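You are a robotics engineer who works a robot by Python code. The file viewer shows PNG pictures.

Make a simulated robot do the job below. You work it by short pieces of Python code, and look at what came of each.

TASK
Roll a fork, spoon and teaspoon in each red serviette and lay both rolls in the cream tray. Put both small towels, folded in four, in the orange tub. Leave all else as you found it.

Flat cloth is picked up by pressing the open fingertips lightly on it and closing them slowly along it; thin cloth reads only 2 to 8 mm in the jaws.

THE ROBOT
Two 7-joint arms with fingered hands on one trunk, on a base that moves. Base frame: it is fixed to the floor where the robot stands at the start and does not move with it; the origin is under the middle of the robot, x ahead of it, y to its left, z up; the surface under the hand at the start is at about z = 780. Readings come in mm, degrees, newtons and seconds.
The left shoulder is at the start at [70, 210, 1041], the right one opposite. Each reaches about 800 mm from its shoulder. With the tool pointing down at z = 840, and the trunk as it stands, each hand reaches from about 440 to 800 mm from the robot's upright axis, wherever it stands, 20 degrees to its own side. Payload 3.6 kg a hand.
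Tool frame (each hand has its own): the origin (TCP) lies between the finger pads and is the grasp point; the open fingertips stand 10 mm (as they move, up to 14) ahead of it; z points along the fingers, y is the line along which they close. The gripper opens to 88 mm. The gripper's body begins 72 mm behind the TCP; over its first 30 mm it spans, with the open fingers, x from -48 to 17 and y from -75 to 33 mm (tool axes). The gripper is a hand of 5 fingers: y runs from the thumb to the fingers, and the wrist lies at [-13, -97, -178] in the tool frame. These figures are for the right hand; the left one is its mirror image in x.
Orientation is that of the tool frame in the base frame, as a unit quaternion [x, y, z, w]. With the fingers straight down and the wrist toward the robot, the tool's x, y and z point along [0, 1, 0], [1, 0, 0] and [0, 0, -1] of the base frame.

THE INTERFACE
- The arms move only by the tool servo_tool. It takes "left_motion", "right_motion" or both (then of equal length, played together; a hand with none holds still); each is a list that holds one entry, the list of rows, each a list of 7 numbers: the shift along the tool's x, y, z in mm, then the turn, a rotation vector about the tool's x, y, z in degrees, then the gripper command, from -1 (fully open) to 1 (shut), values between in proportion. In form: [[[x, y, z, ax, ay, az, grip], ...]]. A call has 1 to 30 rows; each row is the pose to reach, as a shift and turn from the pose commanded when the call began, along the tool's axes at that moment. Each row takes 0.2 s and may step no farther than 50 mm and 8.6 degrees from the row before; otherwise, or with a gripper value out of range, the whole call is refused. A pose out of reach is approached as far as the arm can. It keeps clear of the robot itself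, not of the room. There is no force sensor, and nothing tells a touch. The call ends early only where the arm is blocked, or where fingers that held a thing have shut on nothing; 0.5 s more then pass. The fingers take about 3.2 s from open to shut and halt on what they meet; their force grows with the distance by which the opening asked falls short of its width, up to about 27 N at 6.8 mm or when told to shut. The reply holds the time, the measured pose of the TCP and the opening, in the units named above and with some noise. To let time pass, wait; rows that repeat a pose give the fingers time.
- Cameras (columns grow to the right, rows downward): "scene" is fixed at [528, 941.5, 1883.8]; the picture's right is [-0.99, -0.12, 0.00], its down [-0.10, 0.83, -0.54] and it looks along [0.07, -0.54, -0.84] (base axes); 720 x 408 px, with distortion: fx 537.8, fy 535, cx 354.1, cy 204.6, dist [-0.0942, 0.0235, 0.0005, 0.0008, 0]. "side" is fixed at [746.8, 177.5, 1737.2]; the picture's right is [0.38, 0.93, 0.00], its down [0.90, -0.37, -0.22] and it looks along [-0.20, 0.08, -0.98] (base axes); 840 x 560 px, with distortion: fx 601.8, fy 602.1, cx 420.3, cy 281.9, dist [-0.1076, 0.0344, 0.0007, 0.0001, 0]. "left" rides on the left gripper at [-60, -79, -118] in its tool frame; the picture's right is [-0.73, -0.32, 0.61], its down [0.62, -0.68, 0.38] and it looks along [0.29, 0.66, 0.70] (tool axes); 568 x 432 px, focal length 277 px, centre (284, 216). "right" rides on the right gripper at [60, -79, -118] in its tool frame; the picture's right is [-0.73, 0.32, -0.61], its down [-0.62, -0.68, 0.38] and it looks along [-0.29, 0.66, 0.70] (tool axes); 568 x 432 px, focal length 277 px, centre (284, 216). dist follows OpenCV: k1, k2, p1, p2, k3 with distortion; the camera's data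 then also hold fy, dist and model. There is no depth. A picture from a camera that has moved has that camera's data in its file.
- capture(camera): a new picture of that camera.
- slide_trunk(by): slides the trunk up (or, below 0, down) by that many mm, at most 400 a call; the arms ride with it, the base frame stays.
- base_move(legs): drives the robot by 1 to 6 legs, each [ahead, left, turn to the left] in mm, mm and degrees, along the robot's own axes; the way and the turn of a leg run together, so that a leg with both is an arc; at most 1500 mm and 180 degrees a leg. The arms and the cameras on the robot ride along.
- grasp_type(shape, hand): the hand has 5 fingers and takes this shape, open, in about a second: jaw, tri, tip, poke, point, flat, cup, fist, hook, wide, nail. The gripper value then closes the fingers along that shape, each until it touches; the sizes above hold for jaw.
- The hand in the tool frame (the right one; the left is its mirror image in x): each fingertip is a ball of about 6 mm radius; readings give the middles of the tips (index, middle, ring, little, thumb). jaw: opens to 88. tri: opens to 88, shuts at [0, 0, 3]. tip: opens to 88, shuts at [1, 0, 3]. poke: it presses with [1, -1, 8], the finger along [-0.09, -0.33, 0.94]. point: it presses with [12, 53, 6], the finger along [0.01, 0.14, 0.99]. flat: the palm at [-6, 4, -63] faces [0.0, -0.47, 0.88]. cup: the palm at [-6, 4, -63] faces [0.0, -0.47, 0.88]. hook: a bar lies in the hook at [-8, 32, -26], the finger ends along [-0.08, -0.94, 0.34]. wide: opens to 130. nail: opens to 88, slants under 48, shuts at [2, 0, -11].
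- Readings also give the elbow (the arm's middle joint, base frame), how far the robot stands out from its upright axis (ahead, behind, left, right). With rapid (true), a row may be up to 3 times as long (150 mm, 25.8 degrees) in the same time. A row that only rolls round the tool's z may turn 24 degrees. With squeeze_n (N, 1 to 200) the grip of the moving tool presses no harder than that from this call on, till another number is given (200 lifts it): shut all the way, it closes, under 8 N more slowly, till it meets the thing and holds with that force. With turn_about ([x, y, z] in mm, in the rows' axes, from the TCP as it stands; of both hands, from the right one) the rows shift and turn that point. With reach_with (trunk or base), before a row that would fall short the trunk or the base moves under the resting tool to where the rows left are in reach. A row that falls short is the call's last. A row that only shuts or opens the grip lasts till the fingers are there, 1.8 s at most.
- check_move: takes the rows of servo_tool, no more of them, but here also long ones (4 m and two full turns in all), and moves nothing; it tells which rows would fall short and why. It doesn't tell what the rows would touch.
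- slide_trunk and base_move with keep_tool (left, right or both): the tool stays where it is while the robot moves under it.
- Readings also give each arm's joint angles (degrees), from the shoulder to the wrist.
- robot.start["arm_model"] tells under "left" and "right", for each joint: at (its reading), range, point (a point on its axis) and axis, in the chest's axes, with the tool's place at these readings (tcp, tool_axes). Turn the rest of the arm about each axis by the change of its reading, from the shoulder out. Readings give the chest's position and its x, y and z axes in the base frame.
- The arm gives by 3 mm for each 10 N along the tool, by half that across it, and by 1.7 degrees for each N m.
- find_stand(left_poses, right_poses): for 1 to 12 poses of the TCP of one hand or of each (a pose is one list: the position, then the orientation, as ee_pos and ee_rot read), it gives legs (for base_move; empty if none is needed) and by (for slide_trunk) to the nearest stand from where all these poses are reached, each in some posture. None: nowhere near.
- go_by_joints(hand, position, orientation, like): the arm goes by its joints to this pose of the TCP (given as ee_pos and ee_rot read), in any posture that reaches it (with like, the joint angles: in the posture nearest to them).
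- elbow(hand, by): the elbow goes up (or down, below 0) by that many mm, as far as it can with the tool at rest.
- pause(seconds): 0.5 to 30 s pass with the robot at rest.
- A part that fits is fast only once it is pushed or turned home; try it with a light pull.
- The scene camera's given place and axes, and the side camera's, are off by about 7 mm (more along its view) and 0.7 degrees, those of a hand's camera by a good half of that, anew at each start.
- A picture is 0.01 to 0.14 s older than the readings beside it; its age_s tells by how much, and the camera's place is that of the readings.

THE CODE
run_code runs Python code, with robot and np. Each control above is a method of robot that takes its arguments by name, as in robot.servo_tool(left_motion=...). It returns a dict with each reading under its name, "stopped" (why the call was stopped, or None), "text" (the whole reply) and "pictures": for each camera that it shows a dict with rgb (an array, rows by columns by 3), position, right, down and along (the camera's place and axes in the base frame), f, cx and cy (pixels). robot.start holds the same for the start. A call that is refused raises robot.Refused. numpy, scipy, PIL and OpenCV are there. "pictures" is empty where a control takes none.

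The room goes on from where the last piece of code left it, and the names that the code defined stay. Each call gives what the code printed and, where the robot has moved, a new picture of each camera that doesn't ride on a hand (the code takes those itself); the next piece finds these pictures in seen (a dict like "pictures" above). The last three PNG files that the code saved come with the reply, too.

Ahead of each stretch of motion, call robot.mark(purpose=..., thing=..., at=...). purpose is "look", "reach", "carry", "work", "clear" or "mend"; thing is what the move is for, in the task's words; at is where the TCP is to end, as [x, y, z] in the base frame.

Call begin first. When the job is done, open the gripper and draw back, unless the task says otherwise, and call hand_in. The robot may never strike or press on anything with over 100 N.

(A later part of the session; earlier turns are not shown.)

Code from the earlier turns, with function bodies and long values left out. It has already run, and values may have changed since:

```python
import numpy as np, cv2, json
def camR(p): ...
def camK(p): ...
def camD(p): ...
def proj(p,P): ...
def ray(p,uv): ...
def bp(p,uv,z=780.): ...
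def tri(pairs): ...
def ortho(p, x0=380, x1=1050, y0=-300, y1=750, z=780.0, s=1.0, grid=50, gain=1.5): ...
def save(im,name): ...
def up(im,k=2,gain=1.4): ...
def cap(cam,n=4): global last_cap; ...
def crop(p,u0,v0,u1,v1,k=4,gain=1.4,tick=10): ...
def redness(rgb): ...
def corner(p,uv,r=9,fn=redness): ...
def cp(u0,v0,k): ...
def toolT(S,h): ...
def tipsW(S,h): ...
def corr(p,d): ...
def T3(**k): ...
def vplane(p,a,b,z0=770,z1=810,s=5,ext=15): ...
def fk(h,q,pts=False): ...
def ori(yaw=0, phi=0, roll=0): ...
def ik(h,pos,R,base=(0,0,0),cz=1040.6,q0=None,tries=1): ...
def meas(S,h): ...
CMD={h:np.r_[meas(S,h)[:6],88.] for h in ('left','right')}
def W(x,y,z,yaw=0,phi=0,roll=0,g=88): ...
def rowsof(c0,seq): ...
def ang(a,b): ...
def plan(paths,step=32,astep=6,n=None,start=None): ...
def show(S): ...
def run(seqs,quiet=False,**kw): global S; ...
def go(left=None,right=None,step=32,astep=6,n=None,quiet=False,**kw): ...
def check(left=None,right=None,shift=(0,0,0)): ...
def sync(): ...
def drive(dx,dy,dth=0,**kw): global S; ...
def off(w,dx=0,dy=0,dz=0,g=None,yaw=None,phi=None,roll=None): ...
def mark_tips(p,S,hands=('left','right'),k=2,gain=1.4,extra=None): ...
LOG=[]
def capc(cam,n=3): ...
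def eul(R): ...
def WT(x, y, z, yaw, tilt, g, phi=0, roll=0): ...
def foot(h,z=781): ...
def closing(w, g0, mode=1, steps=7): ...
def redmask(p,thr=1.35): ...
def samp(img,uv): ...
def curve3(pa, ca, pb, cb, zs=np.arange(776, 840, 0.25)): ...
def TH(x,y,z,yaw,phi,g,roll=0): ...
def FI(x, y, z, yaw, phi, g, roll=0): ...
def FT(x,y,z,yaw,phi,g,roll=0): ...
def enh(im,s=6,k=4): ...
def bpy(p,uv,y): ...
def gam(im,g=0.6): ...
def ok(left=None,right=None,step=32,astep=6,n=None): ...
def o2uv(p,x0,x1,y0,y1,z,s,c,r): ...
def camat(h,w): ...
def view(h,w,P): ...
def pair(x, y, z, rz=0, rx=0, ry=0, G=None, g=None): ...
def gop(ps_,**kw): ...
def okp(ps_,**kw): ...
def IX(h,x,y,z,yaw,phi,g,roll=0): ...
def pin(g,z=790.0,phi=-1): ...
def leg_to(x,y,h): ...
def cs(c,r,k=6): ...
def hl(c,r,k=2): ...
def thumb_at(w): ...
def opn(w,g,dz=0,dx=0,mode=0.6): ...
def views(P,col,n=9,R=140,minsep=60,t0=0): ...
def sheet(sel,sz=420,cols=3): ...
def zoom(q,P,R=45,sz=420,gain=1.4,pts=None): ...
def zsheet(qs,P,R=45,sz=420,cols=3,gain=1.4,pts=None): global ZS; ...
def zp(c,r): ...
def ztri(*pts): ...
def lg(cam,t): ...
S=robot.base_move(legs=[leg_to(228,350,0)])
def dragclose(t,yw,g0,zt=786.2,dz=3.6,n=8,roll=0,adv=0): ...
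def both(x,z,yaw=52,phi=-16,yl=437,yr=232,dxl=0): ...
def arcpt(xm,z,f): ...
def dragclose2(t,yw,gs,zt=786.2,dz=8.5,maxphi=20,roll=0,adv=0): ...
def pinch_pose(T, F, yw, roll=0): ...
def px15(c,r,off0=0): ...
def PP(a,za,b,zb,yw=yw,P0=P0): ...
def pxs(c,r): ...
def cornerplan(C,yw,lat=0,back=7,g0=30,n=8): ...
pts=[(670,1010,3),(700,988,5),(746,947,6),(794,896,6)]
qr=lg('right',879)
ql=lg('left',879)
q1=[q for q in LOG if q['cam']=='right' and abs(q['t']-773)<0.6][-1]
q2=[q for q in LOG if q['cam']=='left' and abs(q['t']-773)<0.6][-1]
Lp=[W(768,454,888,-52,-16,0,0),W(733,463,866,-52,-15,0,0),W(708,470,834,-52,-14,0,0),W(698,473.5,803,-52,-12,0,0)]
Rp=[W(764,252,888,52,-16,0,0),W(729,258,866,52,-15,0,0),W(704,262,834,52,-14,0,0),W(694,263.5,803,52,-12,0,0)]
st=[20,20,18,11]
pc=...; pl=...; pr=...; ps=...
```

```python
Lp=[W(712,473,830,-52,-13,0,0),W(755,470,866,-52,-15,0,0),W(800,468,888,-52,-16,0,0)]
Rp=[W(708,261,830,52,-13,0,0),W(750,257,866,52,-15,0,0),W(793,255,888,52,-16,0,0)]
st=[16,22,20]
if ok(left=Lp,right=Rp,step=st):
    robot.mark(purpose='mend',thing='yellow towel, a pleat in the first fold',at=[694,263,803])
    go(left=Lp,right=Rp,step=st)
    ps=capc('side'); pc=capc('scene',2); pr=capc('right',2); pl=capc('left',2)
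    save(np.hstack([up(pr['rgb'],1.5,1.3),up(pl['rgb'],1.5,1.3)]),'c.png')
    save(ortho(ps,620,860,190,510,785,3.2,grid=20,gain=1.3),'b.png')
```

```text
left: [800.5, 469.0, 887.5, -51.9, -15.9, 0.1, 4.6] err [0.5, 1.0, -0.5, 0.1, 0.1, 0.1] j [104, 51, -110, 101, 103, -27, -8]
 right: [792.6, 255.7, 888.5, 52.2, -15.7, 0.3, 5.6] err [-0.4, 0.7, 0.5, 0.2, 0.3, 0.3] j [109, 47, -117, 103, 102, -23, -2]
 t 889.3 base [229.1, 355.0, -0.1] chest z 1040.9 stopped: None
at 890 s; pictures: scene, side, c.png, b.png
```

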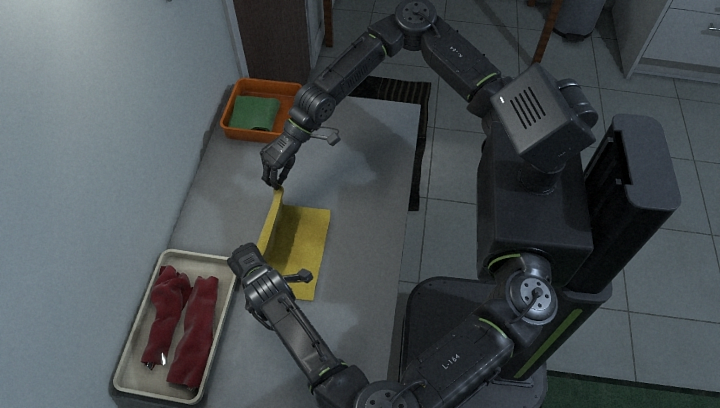

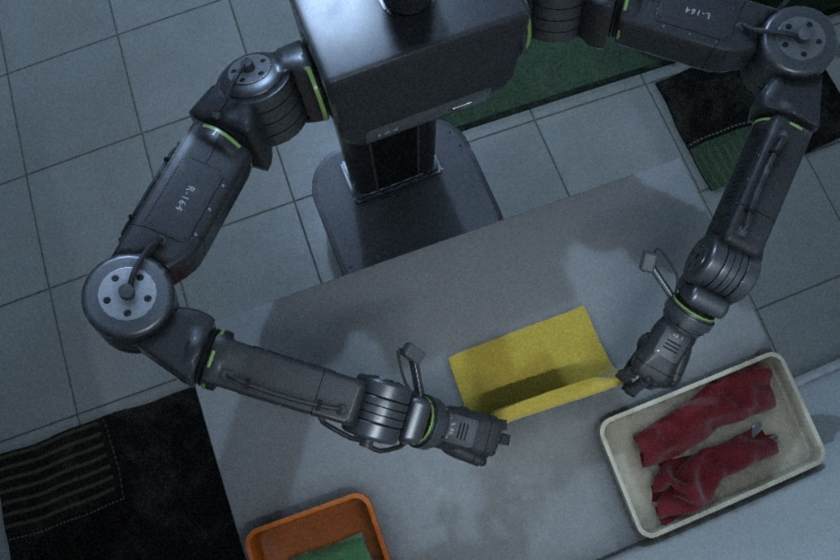

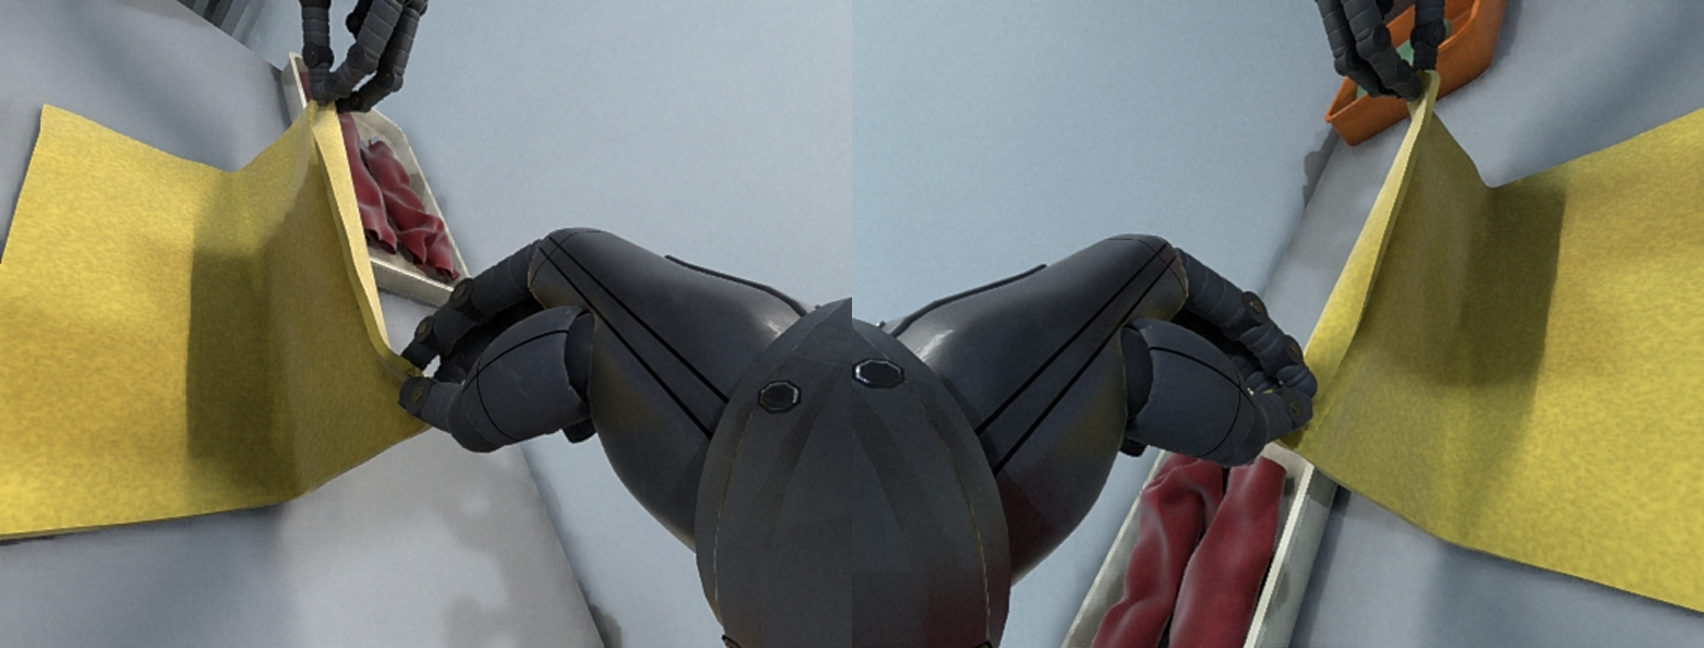

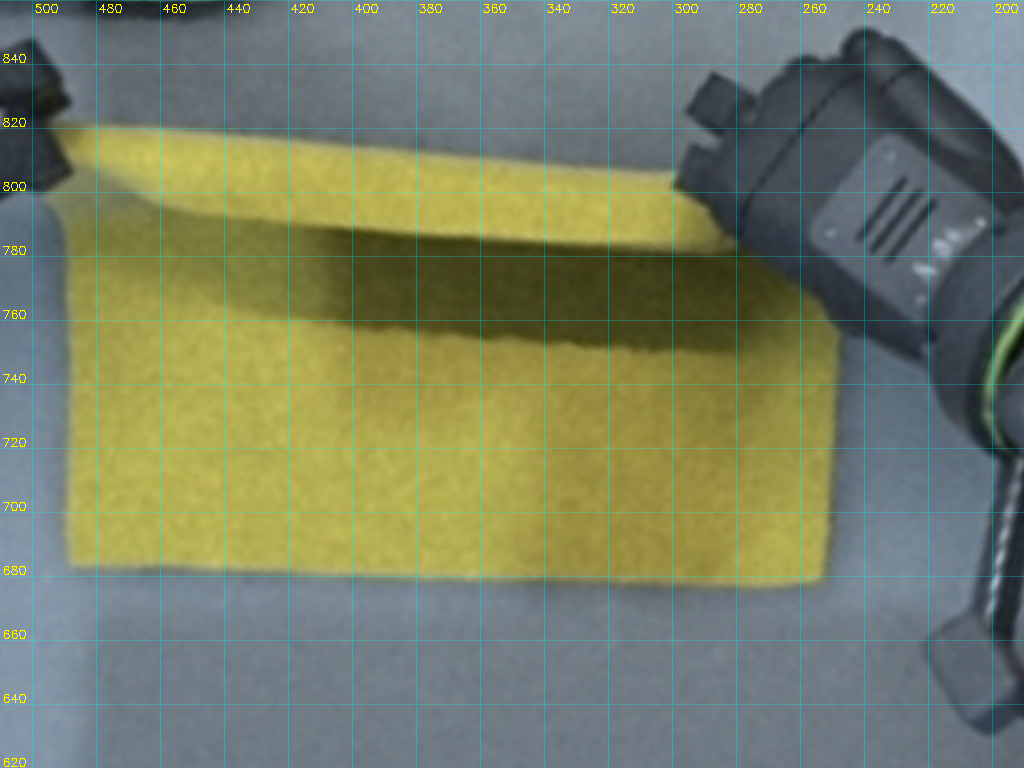

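```python
Lp=[W(780,470,872,-52,-15,0,0),W(745,473,846,-52,-14,0,0),W(716,476,823,-52,-13,0,0),W(695,477.5,804,-52,-12,0,0)]
Rp=[W(774,257,872,52,-15,0,0),W(740,260,846,52,-14,0,0),W(712,263,823,52,-13,0,0),W(692,264.5,804,52,-12,0,0)]
st=[14,16,14,10]
if ok(left=Lp,right=Rp,step=st):
    robot.mark(purpose='work',thing='yellow towel, first fold',at=[692,264,804])
    go(left=Lp,right=Rp,step=st)
    ps=capc('side'); pc=capc('scene'); pr=capc('right'); pl=capc('left')
    save(np.vstack([zsheet([pr,pl],CMD['right'][:3],R=45,sz=500,cols=2,gain=1.4),zsheet([pr,pl],CMD['left'][:3],R=45,sz=500,cols=2,gain=1.4)]),'c.png')
    save(ortho(ps,620,860,190,510,788,3.2,grid=20,gain=1.3),'b.png')
```

```text
left: [695.7, 478.6, 803.6, -51.8, -12.1, 0.1, 4.6] err [0.7, 1.1, -0.4, 0.2, -0.1, 0.1] j [100, 61, -118, 123, 64, -24, 24]
 right: [692.1, 265.0, 804.4, 51.9, -12.0, 0.0, 5.6] err [0.1, 0.5, 0.4, -0.1, -0.0, 0.0] j [98, 54, -116, 124, 52, -27, 40]
 t 892.2 base [229.1, 355.0, -0.1] chest z 1039.7 stopped: None
at 892 s; pictures: scene, side, c.png, b.png
```

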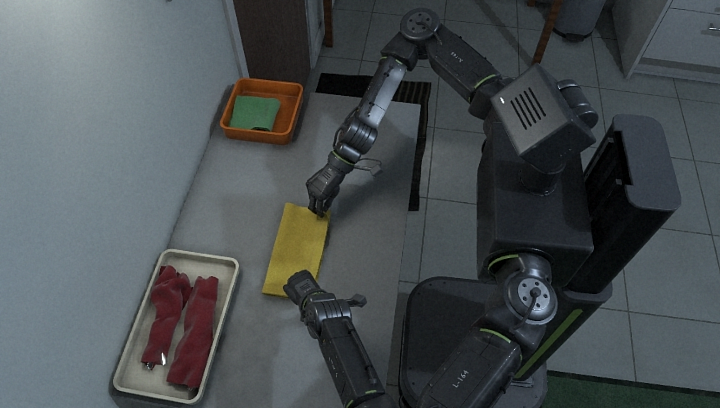

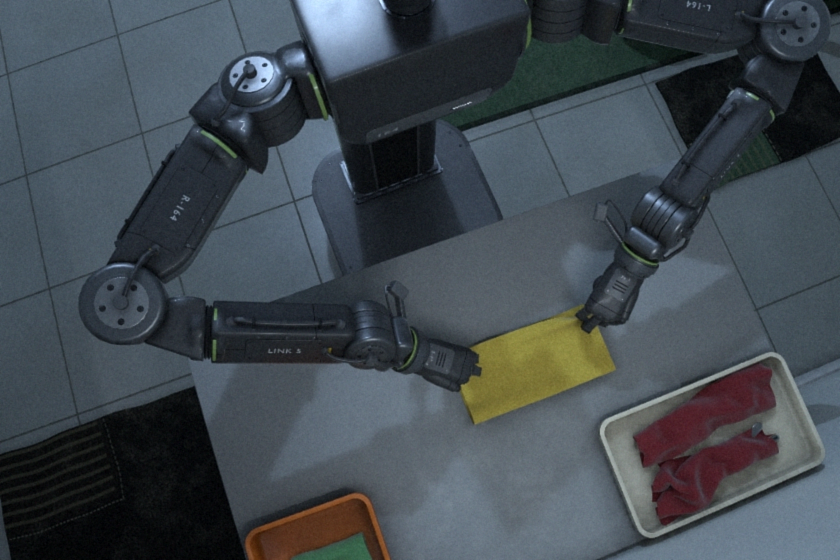

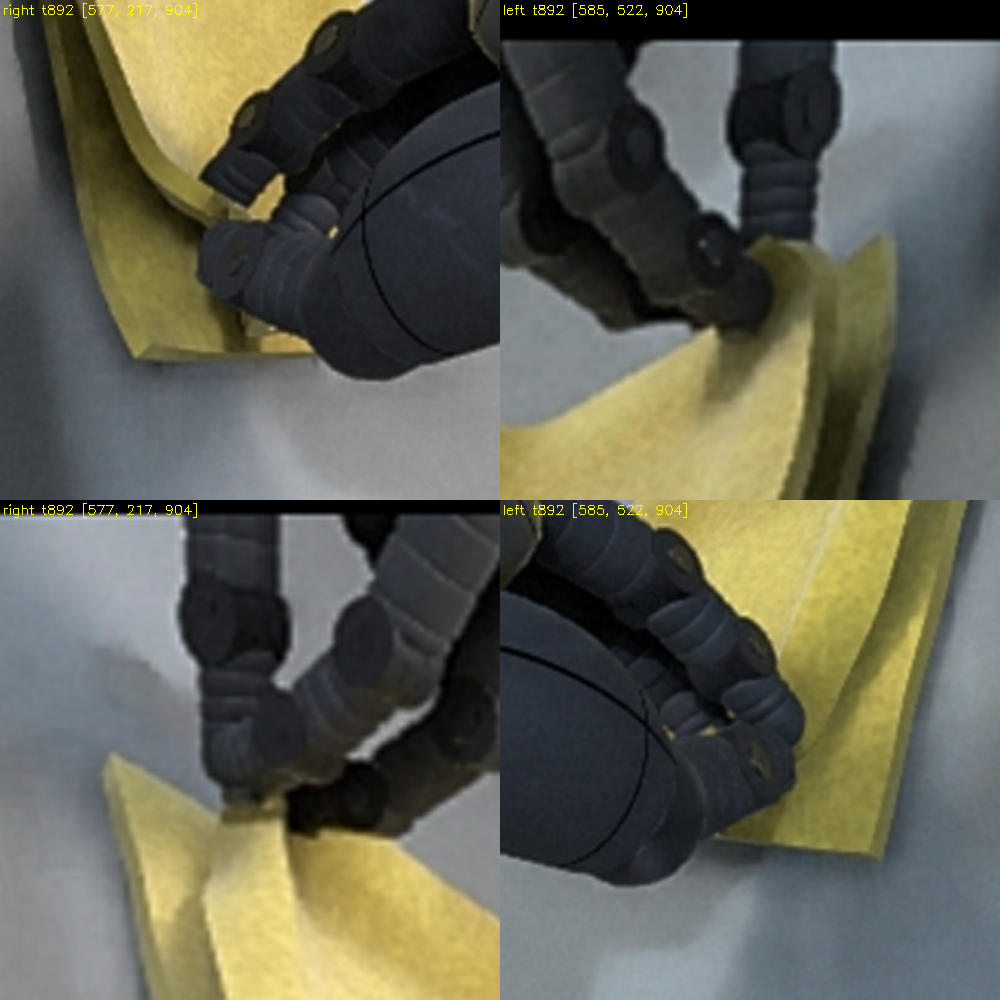

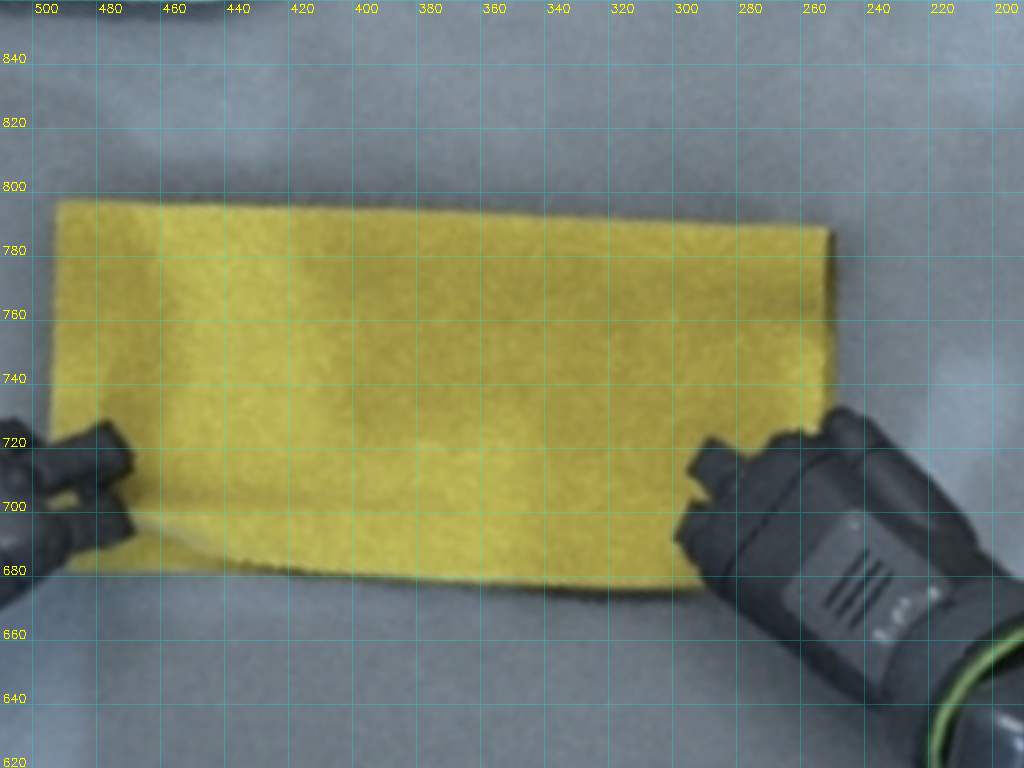

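```python
wl=CMD['left'].copy(); wr=CMD['right'].copy()
robot.mark(purpose='clear',thing='yellow towel folded in half',at=[720,300,850])
Ls=[opn(wl,g,dz,0,1) for g,dz in [(10,0),(16,0),(22,1),(28,3),(32,9)]]
Rs=[opn(wr,g,dz,0,1) for g,dz in [(10,0),(16,0),(22,1),(28,3),(32,9)]]
run({'left':np.array(Ls),'right':np.array(Rs)},quiet=True)
Lp=[off(Ls[-1],dz=24,dy=10),W(690,600,885,-60,-10,0,40)]
Rp=[off(Rs[-1],dz=22,dy=2,yaw=58),W(716,285,858,80,-6,0,56)]
go(left=Lp,right=Rp,step=[14,26])
ps=capc('side'); pc=capc('scene'); pr=capc('right'); pl=capc('left')
save(np.hstack([up(pr['rgb'],1.5,1.3),up(pl['rgb'],1.5,1.3)]),'c.png')
save(np.hstack([ortho(ps,640,840,210,530,788,2.6,grid=20,gain=1.3),ortho(pc,640,840,210,530,788,2.6,grid=20,gain=1.2)]),'b.png')
```

```text
left: [689.9, 602.0, 884.5, -60.0, -10.4, -0.1, 38.8] err [-0.1, 2.0, -0.5, 0.0, -0.4, -0.1] j [111, 80, -113, 114, 119, -45, -38]
 right: [715.9, 286.4, 857.9, 79.9, -6.1, 0.3, 57.0] err [-0.1, 1.4, -0.1, -0.1, -0.1, 0.3] j [102, 45, -109, 104, 120, -40, -35]
 t 895.8 base [229.1, 355.0, -0.2] chest z 1040.1 stopped: None
at 896 s; pictures: scene, side, c.png, b.png
```

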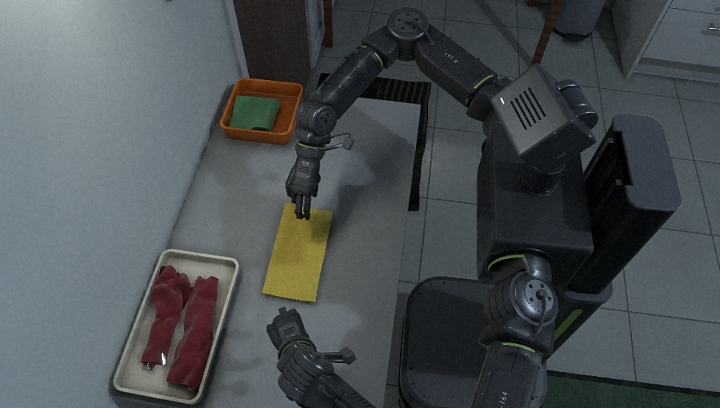

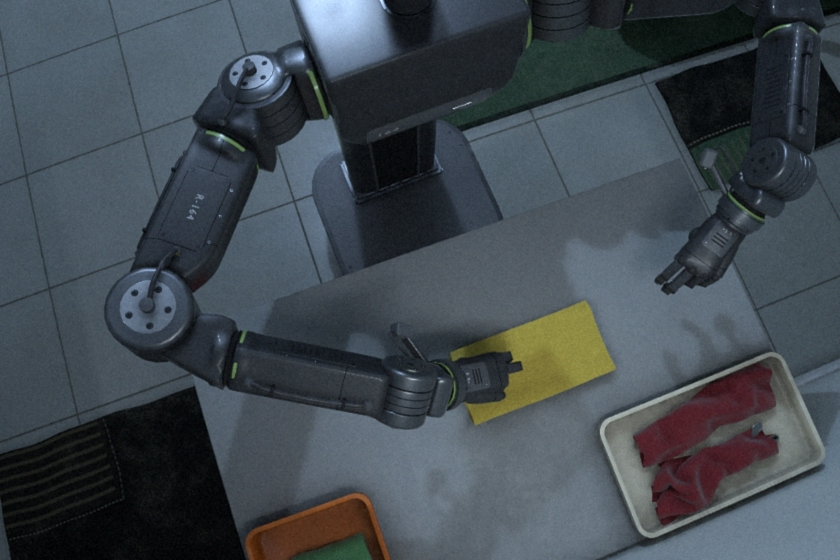

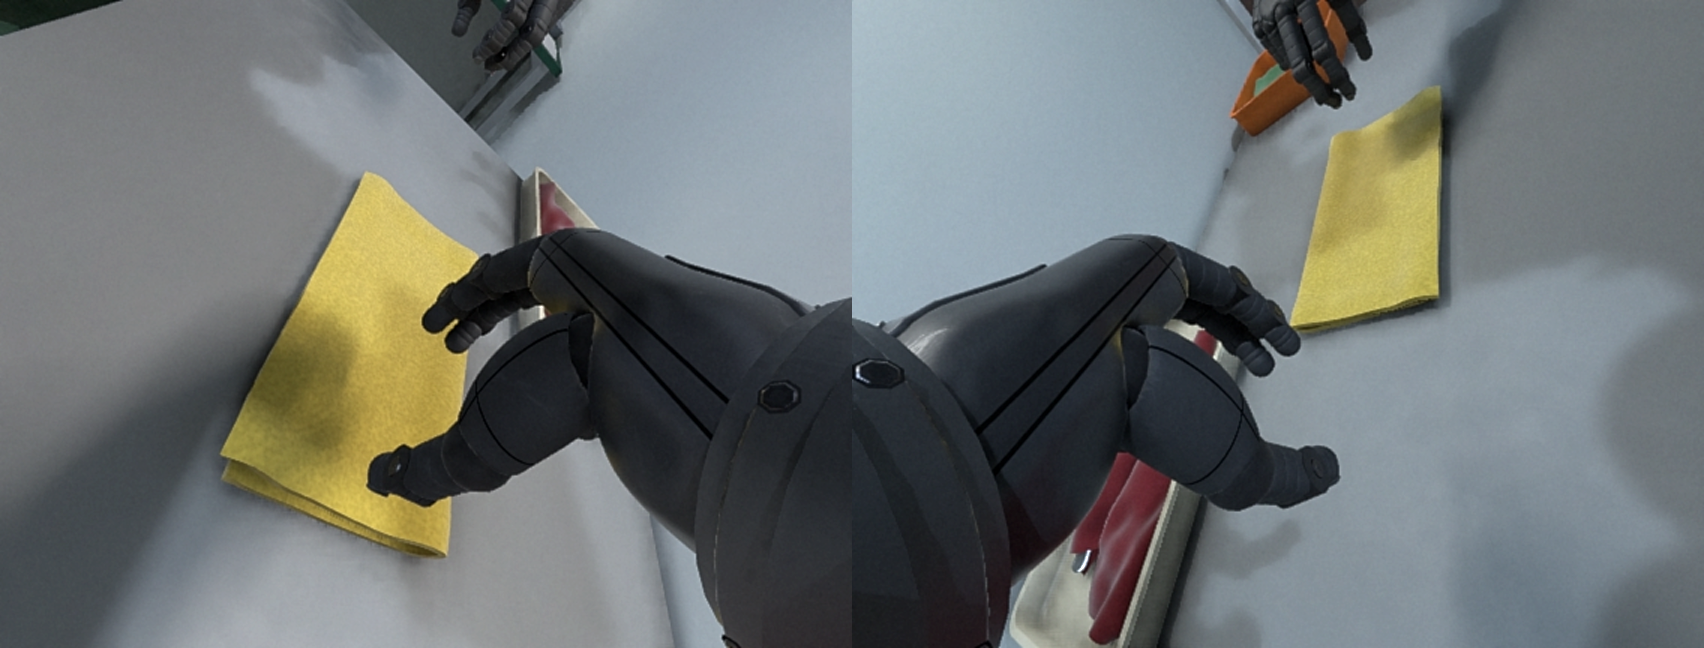

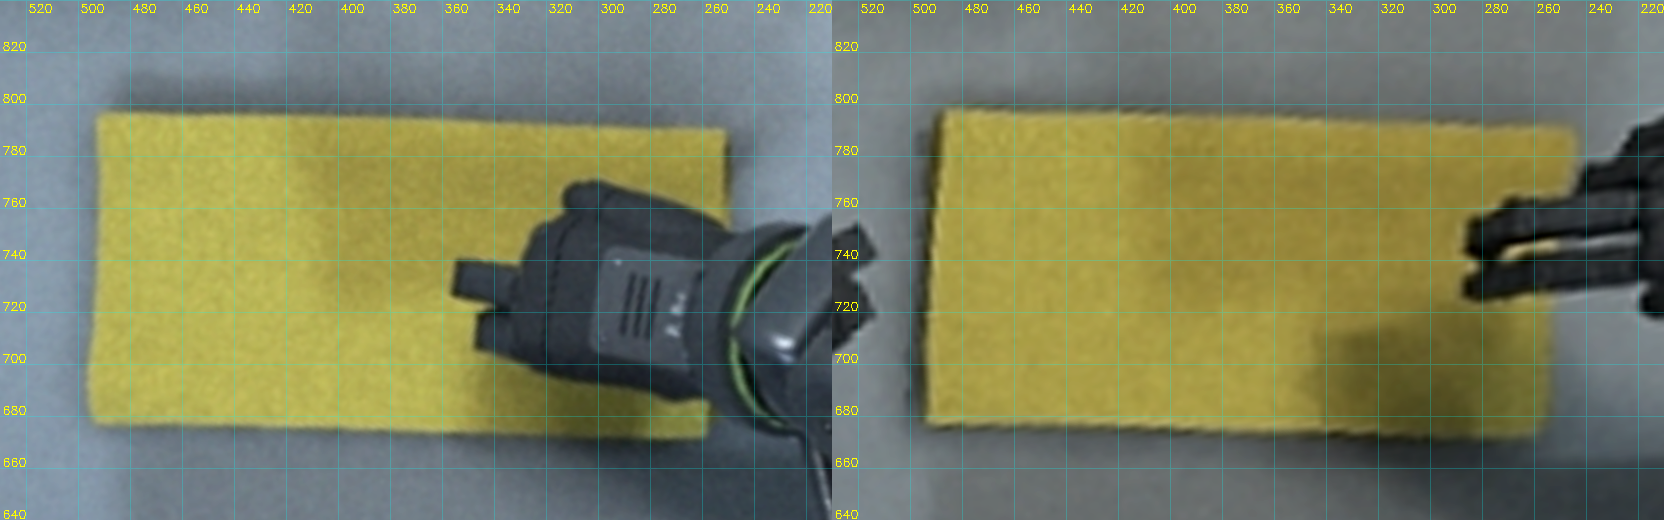

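```python
c=np.array([734.0,372.5]); yw=88.6
w0=W(*c,796.0,yw,-0.4,0,72)
Rp=[W(728,338,842,86,-3,0,66),W(733.5,369,816,88.6,-0.5,0,72),off(w0,dz=6),w0]
cl=[off(w0,g=g) for g in np.linspace(72,0,15)[1:]]
if ok(right=Rp,step=[30,20,10,6]):
    robot.mark(purpose='reach',thing='yellow towel, the middle of the folded strip',at=list(w0[:3]))
    go(right=Rp,step=[26,18,10,6],quiet=True,squeeze_n=14)
    robot.mark(purpose='work',thing='yellow towel, second fold',at=list(w0[:3]))
    run({'right':np.array(cl)},squeeze_n=14)
    ps=capc('side'); pc=capc('scene'); pr=capc('right'); pl=capc('left')
    save(zsheet([pr,pl],[725,374,800],R=90,sz=760,cols=2),'a.png')
    save(np.hstack([ortho(ps,640,840,210,530,788,2.6,grid=20,gain=1.3),ortho(pc,640,840,210,530,788,2.6,grid=20,gain=1.2)]),'b.png')
```

```text
left: [690.5, 601.9, 884.2, -59.9, -10.3, -0.0, 38.8] err [0.5, 1.9, -0.8, 0.1, -0.3, -0.0] j [112, 79, -113, 114, 119, -45, -37]
 right: [734.4, 373.6, 796.7, 88.3, -0.3, 0.1, 13.9] err [0.4, 1.1, 0.7, -0.3, 0.1, 0.1] j [96, 24, -110, 88, 120, -41, -40]
 t 902.8 base [229.1, 355.0, -0.1] chest z 1039.7 stopped: None
at 903 s; pictures: scene, side, a.png, b.png
```

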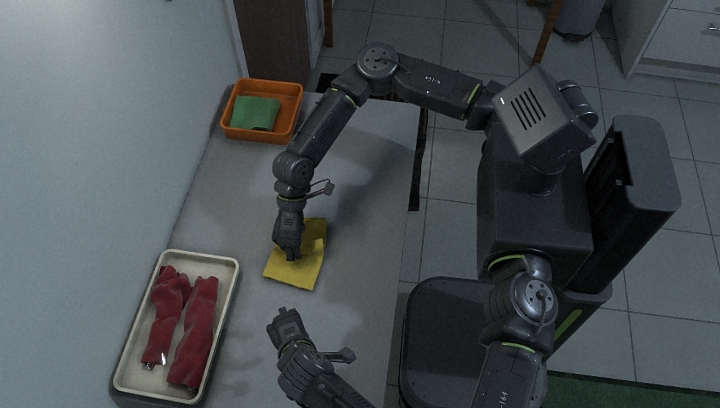

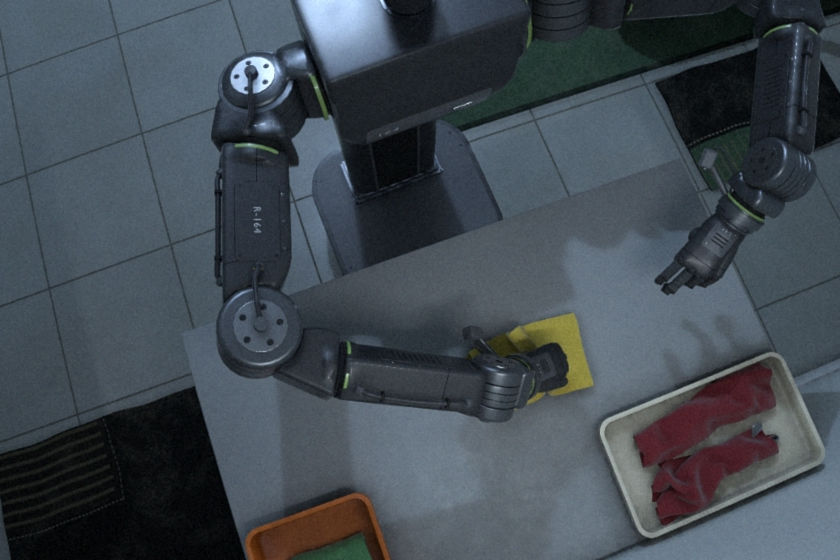

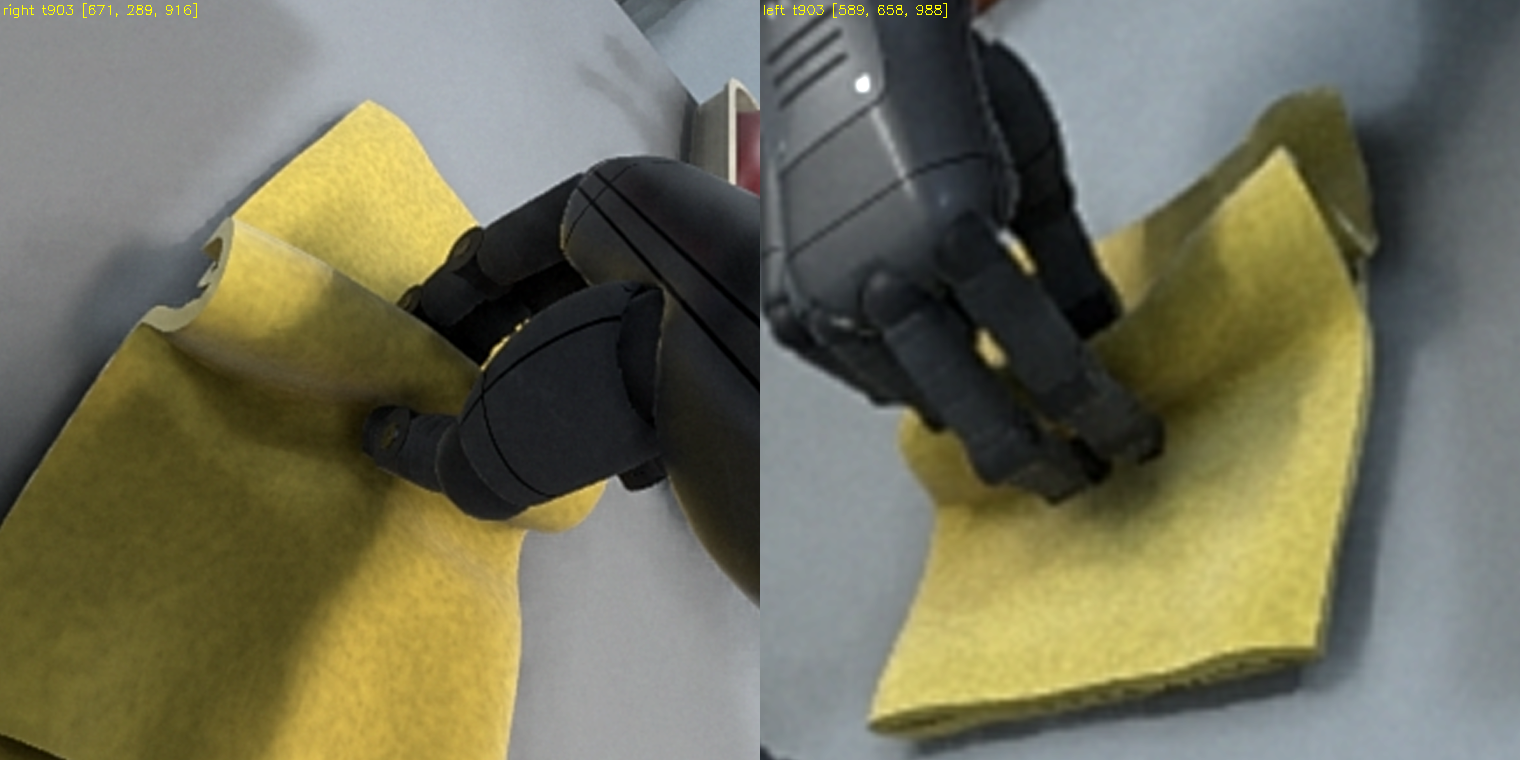

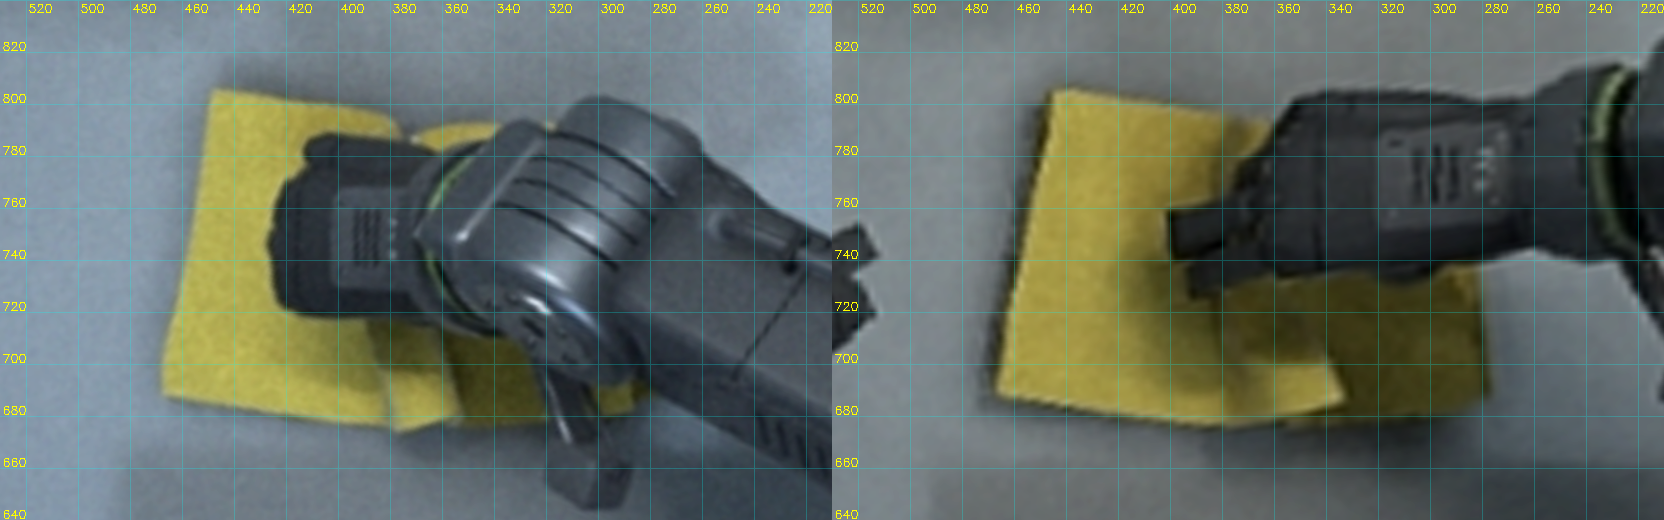

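```python
path=[W(734,372,812,88.6,-1,0,0),W(735,368,860,88,-2,0,0),W(737,340,908,83,-4,0,0),W(738,215,920,60,-4,0,0),W(722,75,915,26,-3,0,0),W(722,-18,905,2,-1,0,0),W(738,-33,900,-2,0,0,0)]
st=[8,16,22,32,34,28,14]
if ok(right=path,step=st):
    robot.mark(purpose='carry',thing='yellow towel folded in four, into the orange tub',at=[912,-33,838])
    go(right=path,step=st,squeeze_n=14)
    ps=capc('side',2); pc=capc('scene',3); pr=capc('right',2)
    save(zsheet([pr,pc,ps],[738,-30,865],R=95,sz=560,cols=3,gain=1.6),'a.png')
```

```text
left: [690.5, 600.9, 884.4, -59.9, -10.3, -0.0, 38.8] err [0.5, 0.9, -0.6, 0.1, -0.3, -0.0] j [111, 79, -113, 114, 119, -45, -37]
 right: [738.1, -32.4, 900.6, -1.9, -0.2, 0.0, 6.6] err [0.1, 0.6, 0.6, 0.1, -0.2, 0.0] j [124, 80, -121, 110, 75, -59, 36]
 t 909.2 base [229.1, 355.0, -0.1] chest z 1040.2 stopped: None
at 910 s; pictures: scene, side, a.png
```

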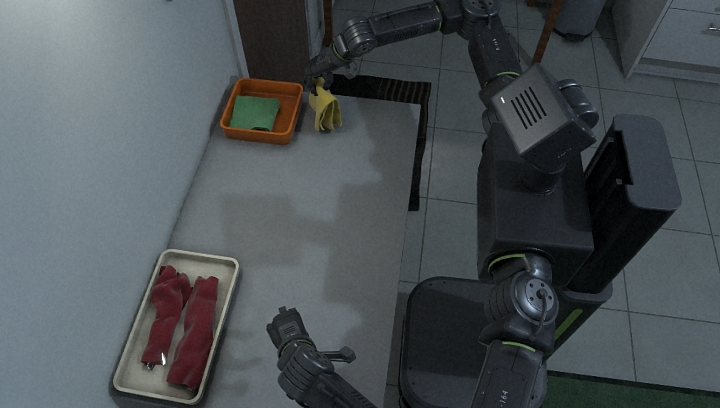

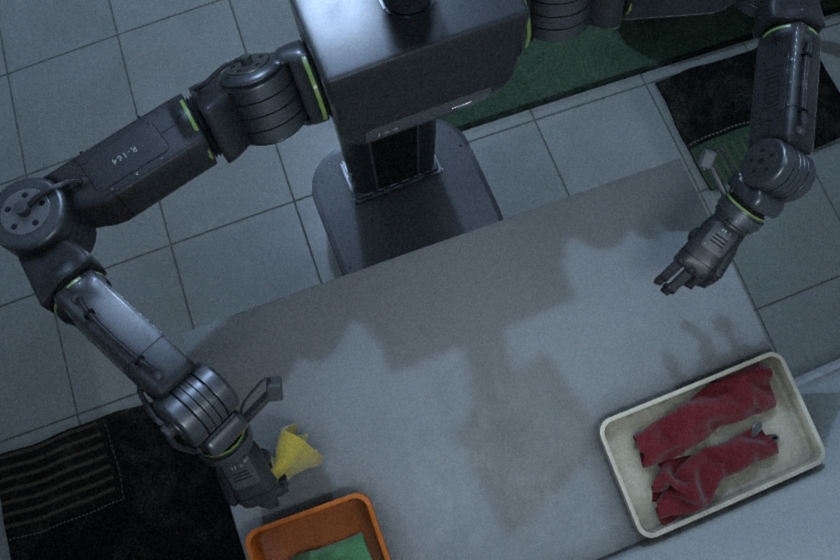

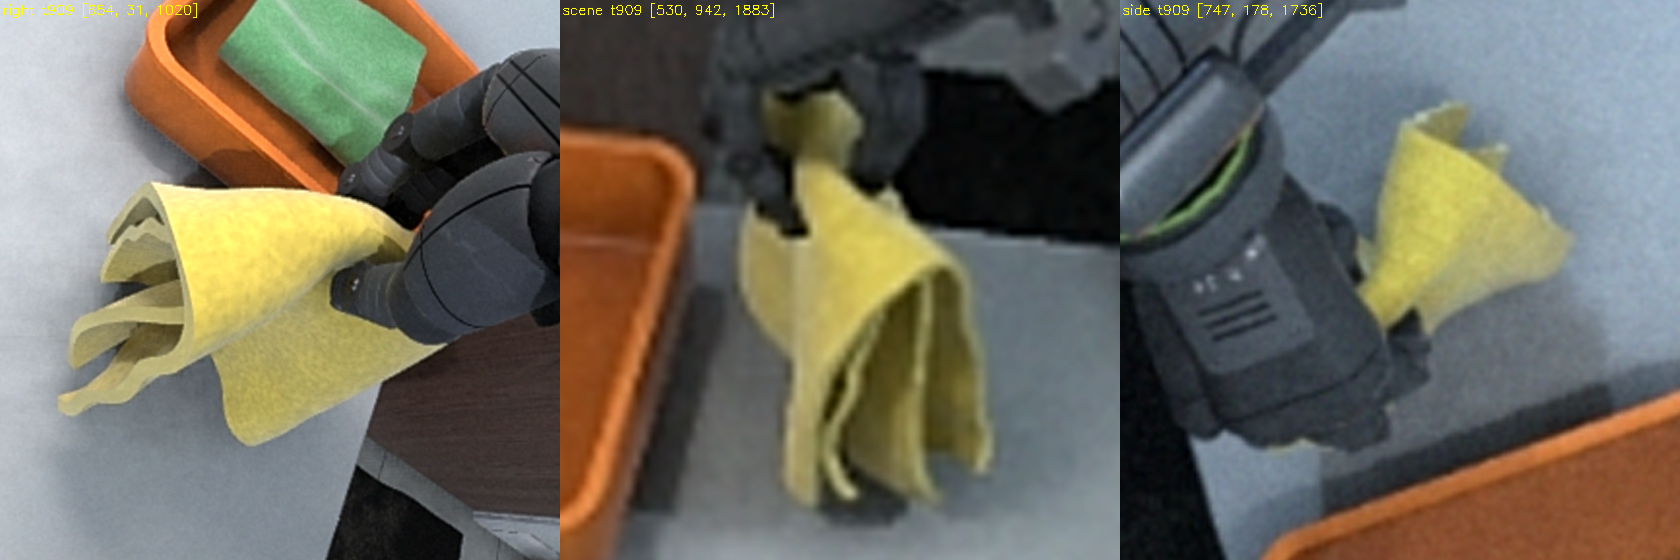

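```python
path=[W(790,-31,882,-2,0,0,0),W(838,-30,868,-2,2,0,0),W(882,-30,853,-2,6,0,0),W(914,-30,842,-2,10,0,0)]
st=[18,15,13,10]
if ok(right=path,step=st):
    go(right=path,step=st,squeeze_n=14)
    ps=capc('side'); pc=capc('scene',5); pr=capc('right')
    save(zsheet([pr,pc,ps],[880,-20,825],R=105,sz=600,cols=3,gain=1.5),'a.png')
```

```text
left: [690.7, 601.3, 884.2, -59.9, -10.3, -0.0, 38.8] err [0.7, 1.3, -0.8, 0.1, -0.3, -0.0] j [112, 79, -113, 115, 119, -45, -37]
 right: [914.0, -28.3, 842.2, -1.8, 9.7, 0.0, 6.6] err [-0.0, 1.7, 0.2, 0.2, -0.3, 0.0] j [97, 37, -111, 42, 104, -56, 5]
 t 913.2 base [229.1, 355.0, -0.2] chest z 1040.2 stopped: None
at 913 s; pictures: scene, side, a.png
```

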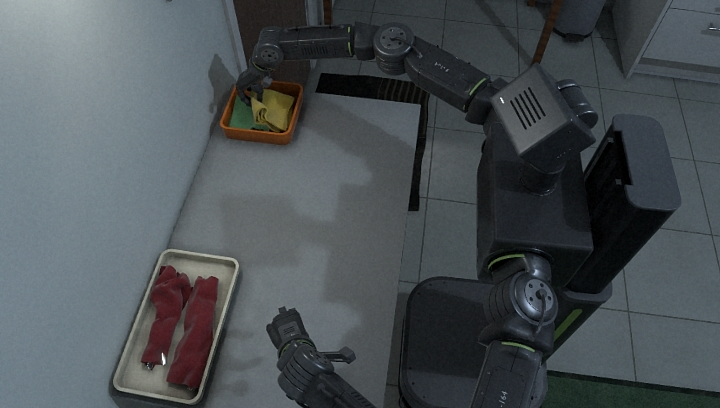

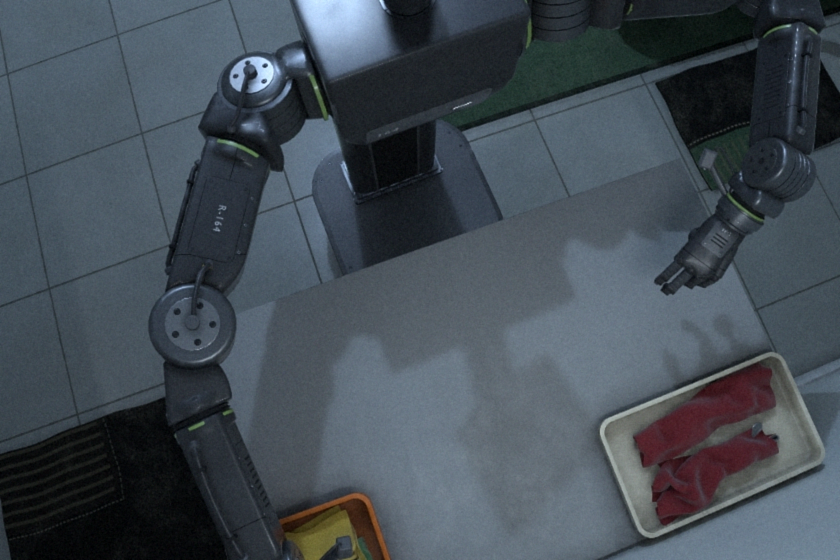

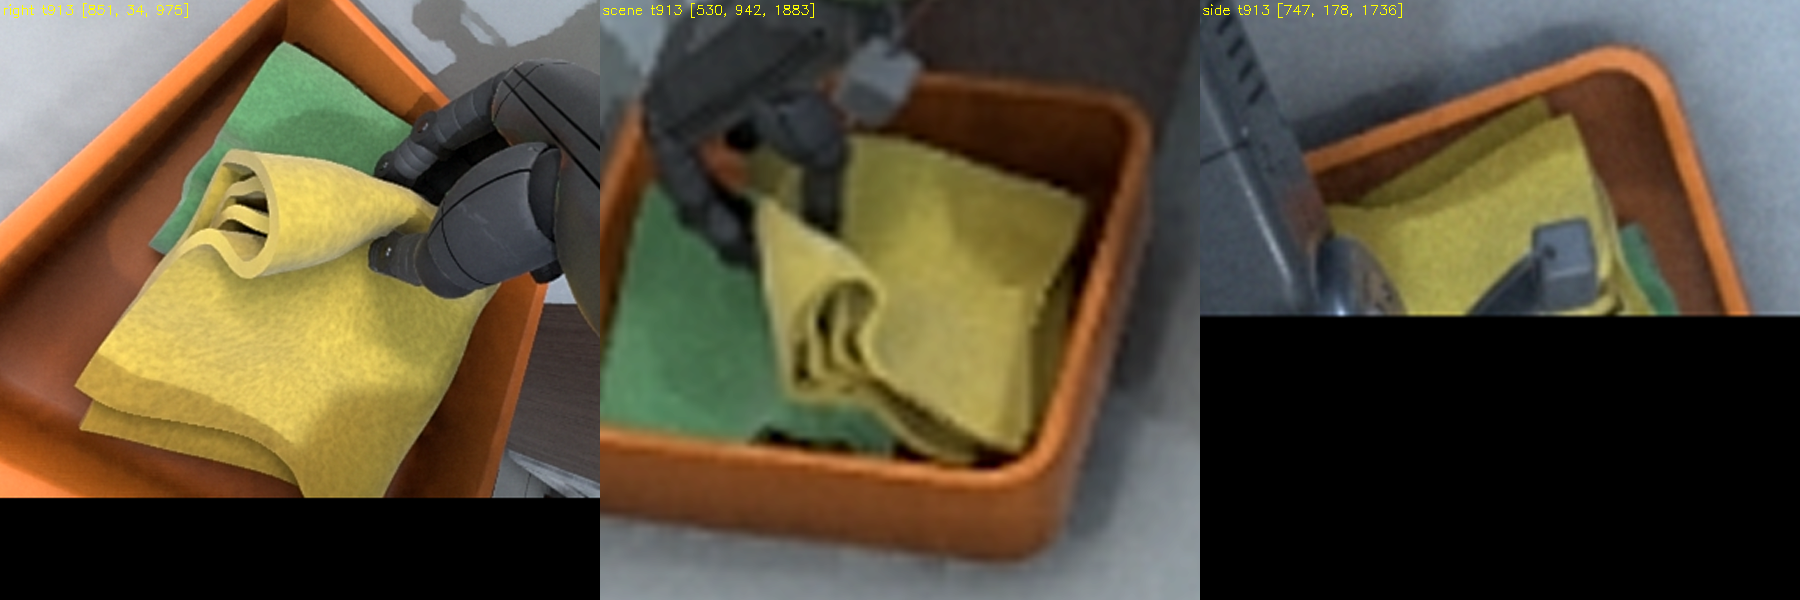

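```python
w=off(CMD['right'],dx=6,dz=-4,phi=10)
T0=thumb_at(off(w,g=8)); print(T0.round(1))
seq=[w]+[TH(T0[0]+dx,T0[1],T0[2]+dz,-2,ph,g) for dx,dz,ph,g in [(0,0,9,14),(0,0,7,20),(2,0,5,26),(8,1,2,28),(15,4,-2,28),(22,10,-6,28),(27,20,-9,28),(28,34,-11,28)]]
Rp=[off(seq[-1],dz=30,dx=-10),W(850,-45,935,0,-10,0,30)]
print(np.array(seq).round(0))
if ok(right=seq+Rp,step=40):
    robot.mark(purpose='clear',thing='yellow towel in the orange tub',at=[850,-45,935])
    run({'right':np.array(seq)},quiet=True,squeeze_n=14)
    go(right=Rp,step=[20,26])
    ps=capc('side'); pc=capc('scene',6); pr=capc('right')
    save(zsheet([pr,pc,ps],[890,-25,815],R=110,sz=600,cols=3,gain=1.4),'a.png')
```

```text
[909.4 -29.6 837.3]
[[920. -30. 838.  -2.  10.   0.   0.]
 [923. -30. 838.  -2.   9.   0.  14.]
 [926. -30. 838.  -2.   7.   0.  20.]
 [931. -30. 838.  -2.   5.   0.  26.]
 [938. -30. 840.  -2.   2.   0.  28.]
 [945. -30. 845.  -2.  -2.   0.  28.]
 [951. -30. 852.  -2.  -6.   0.  28.]
 [956. -30. 863.  -2.  -9.   0.  28.]
 [957. -30. 878.  -2. -11.   0.  28.]]
 left: [690.6, 600.9, 884.4, -59.9, -10.3, -0.0, 38.8] err [0.6, 0.9, -0.6, 0.1, -0.3, -0.0] j [112, 79, -113, 114, 119, -45, -37]
 right: [849.0, -45.0, 936.1, -0.2, -9.9, 0.0, 28.2] err [-1.0, 0.0, 1.1, -0.2, 0.1, 0.0] j [121, 64, -122, 88, 82, -43, 29]
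 t 918.0 base [229.1, 355.0, -0.2] chest z 1039.6 stopped: None
at 918 s; pictures: scene, side, a.png
```

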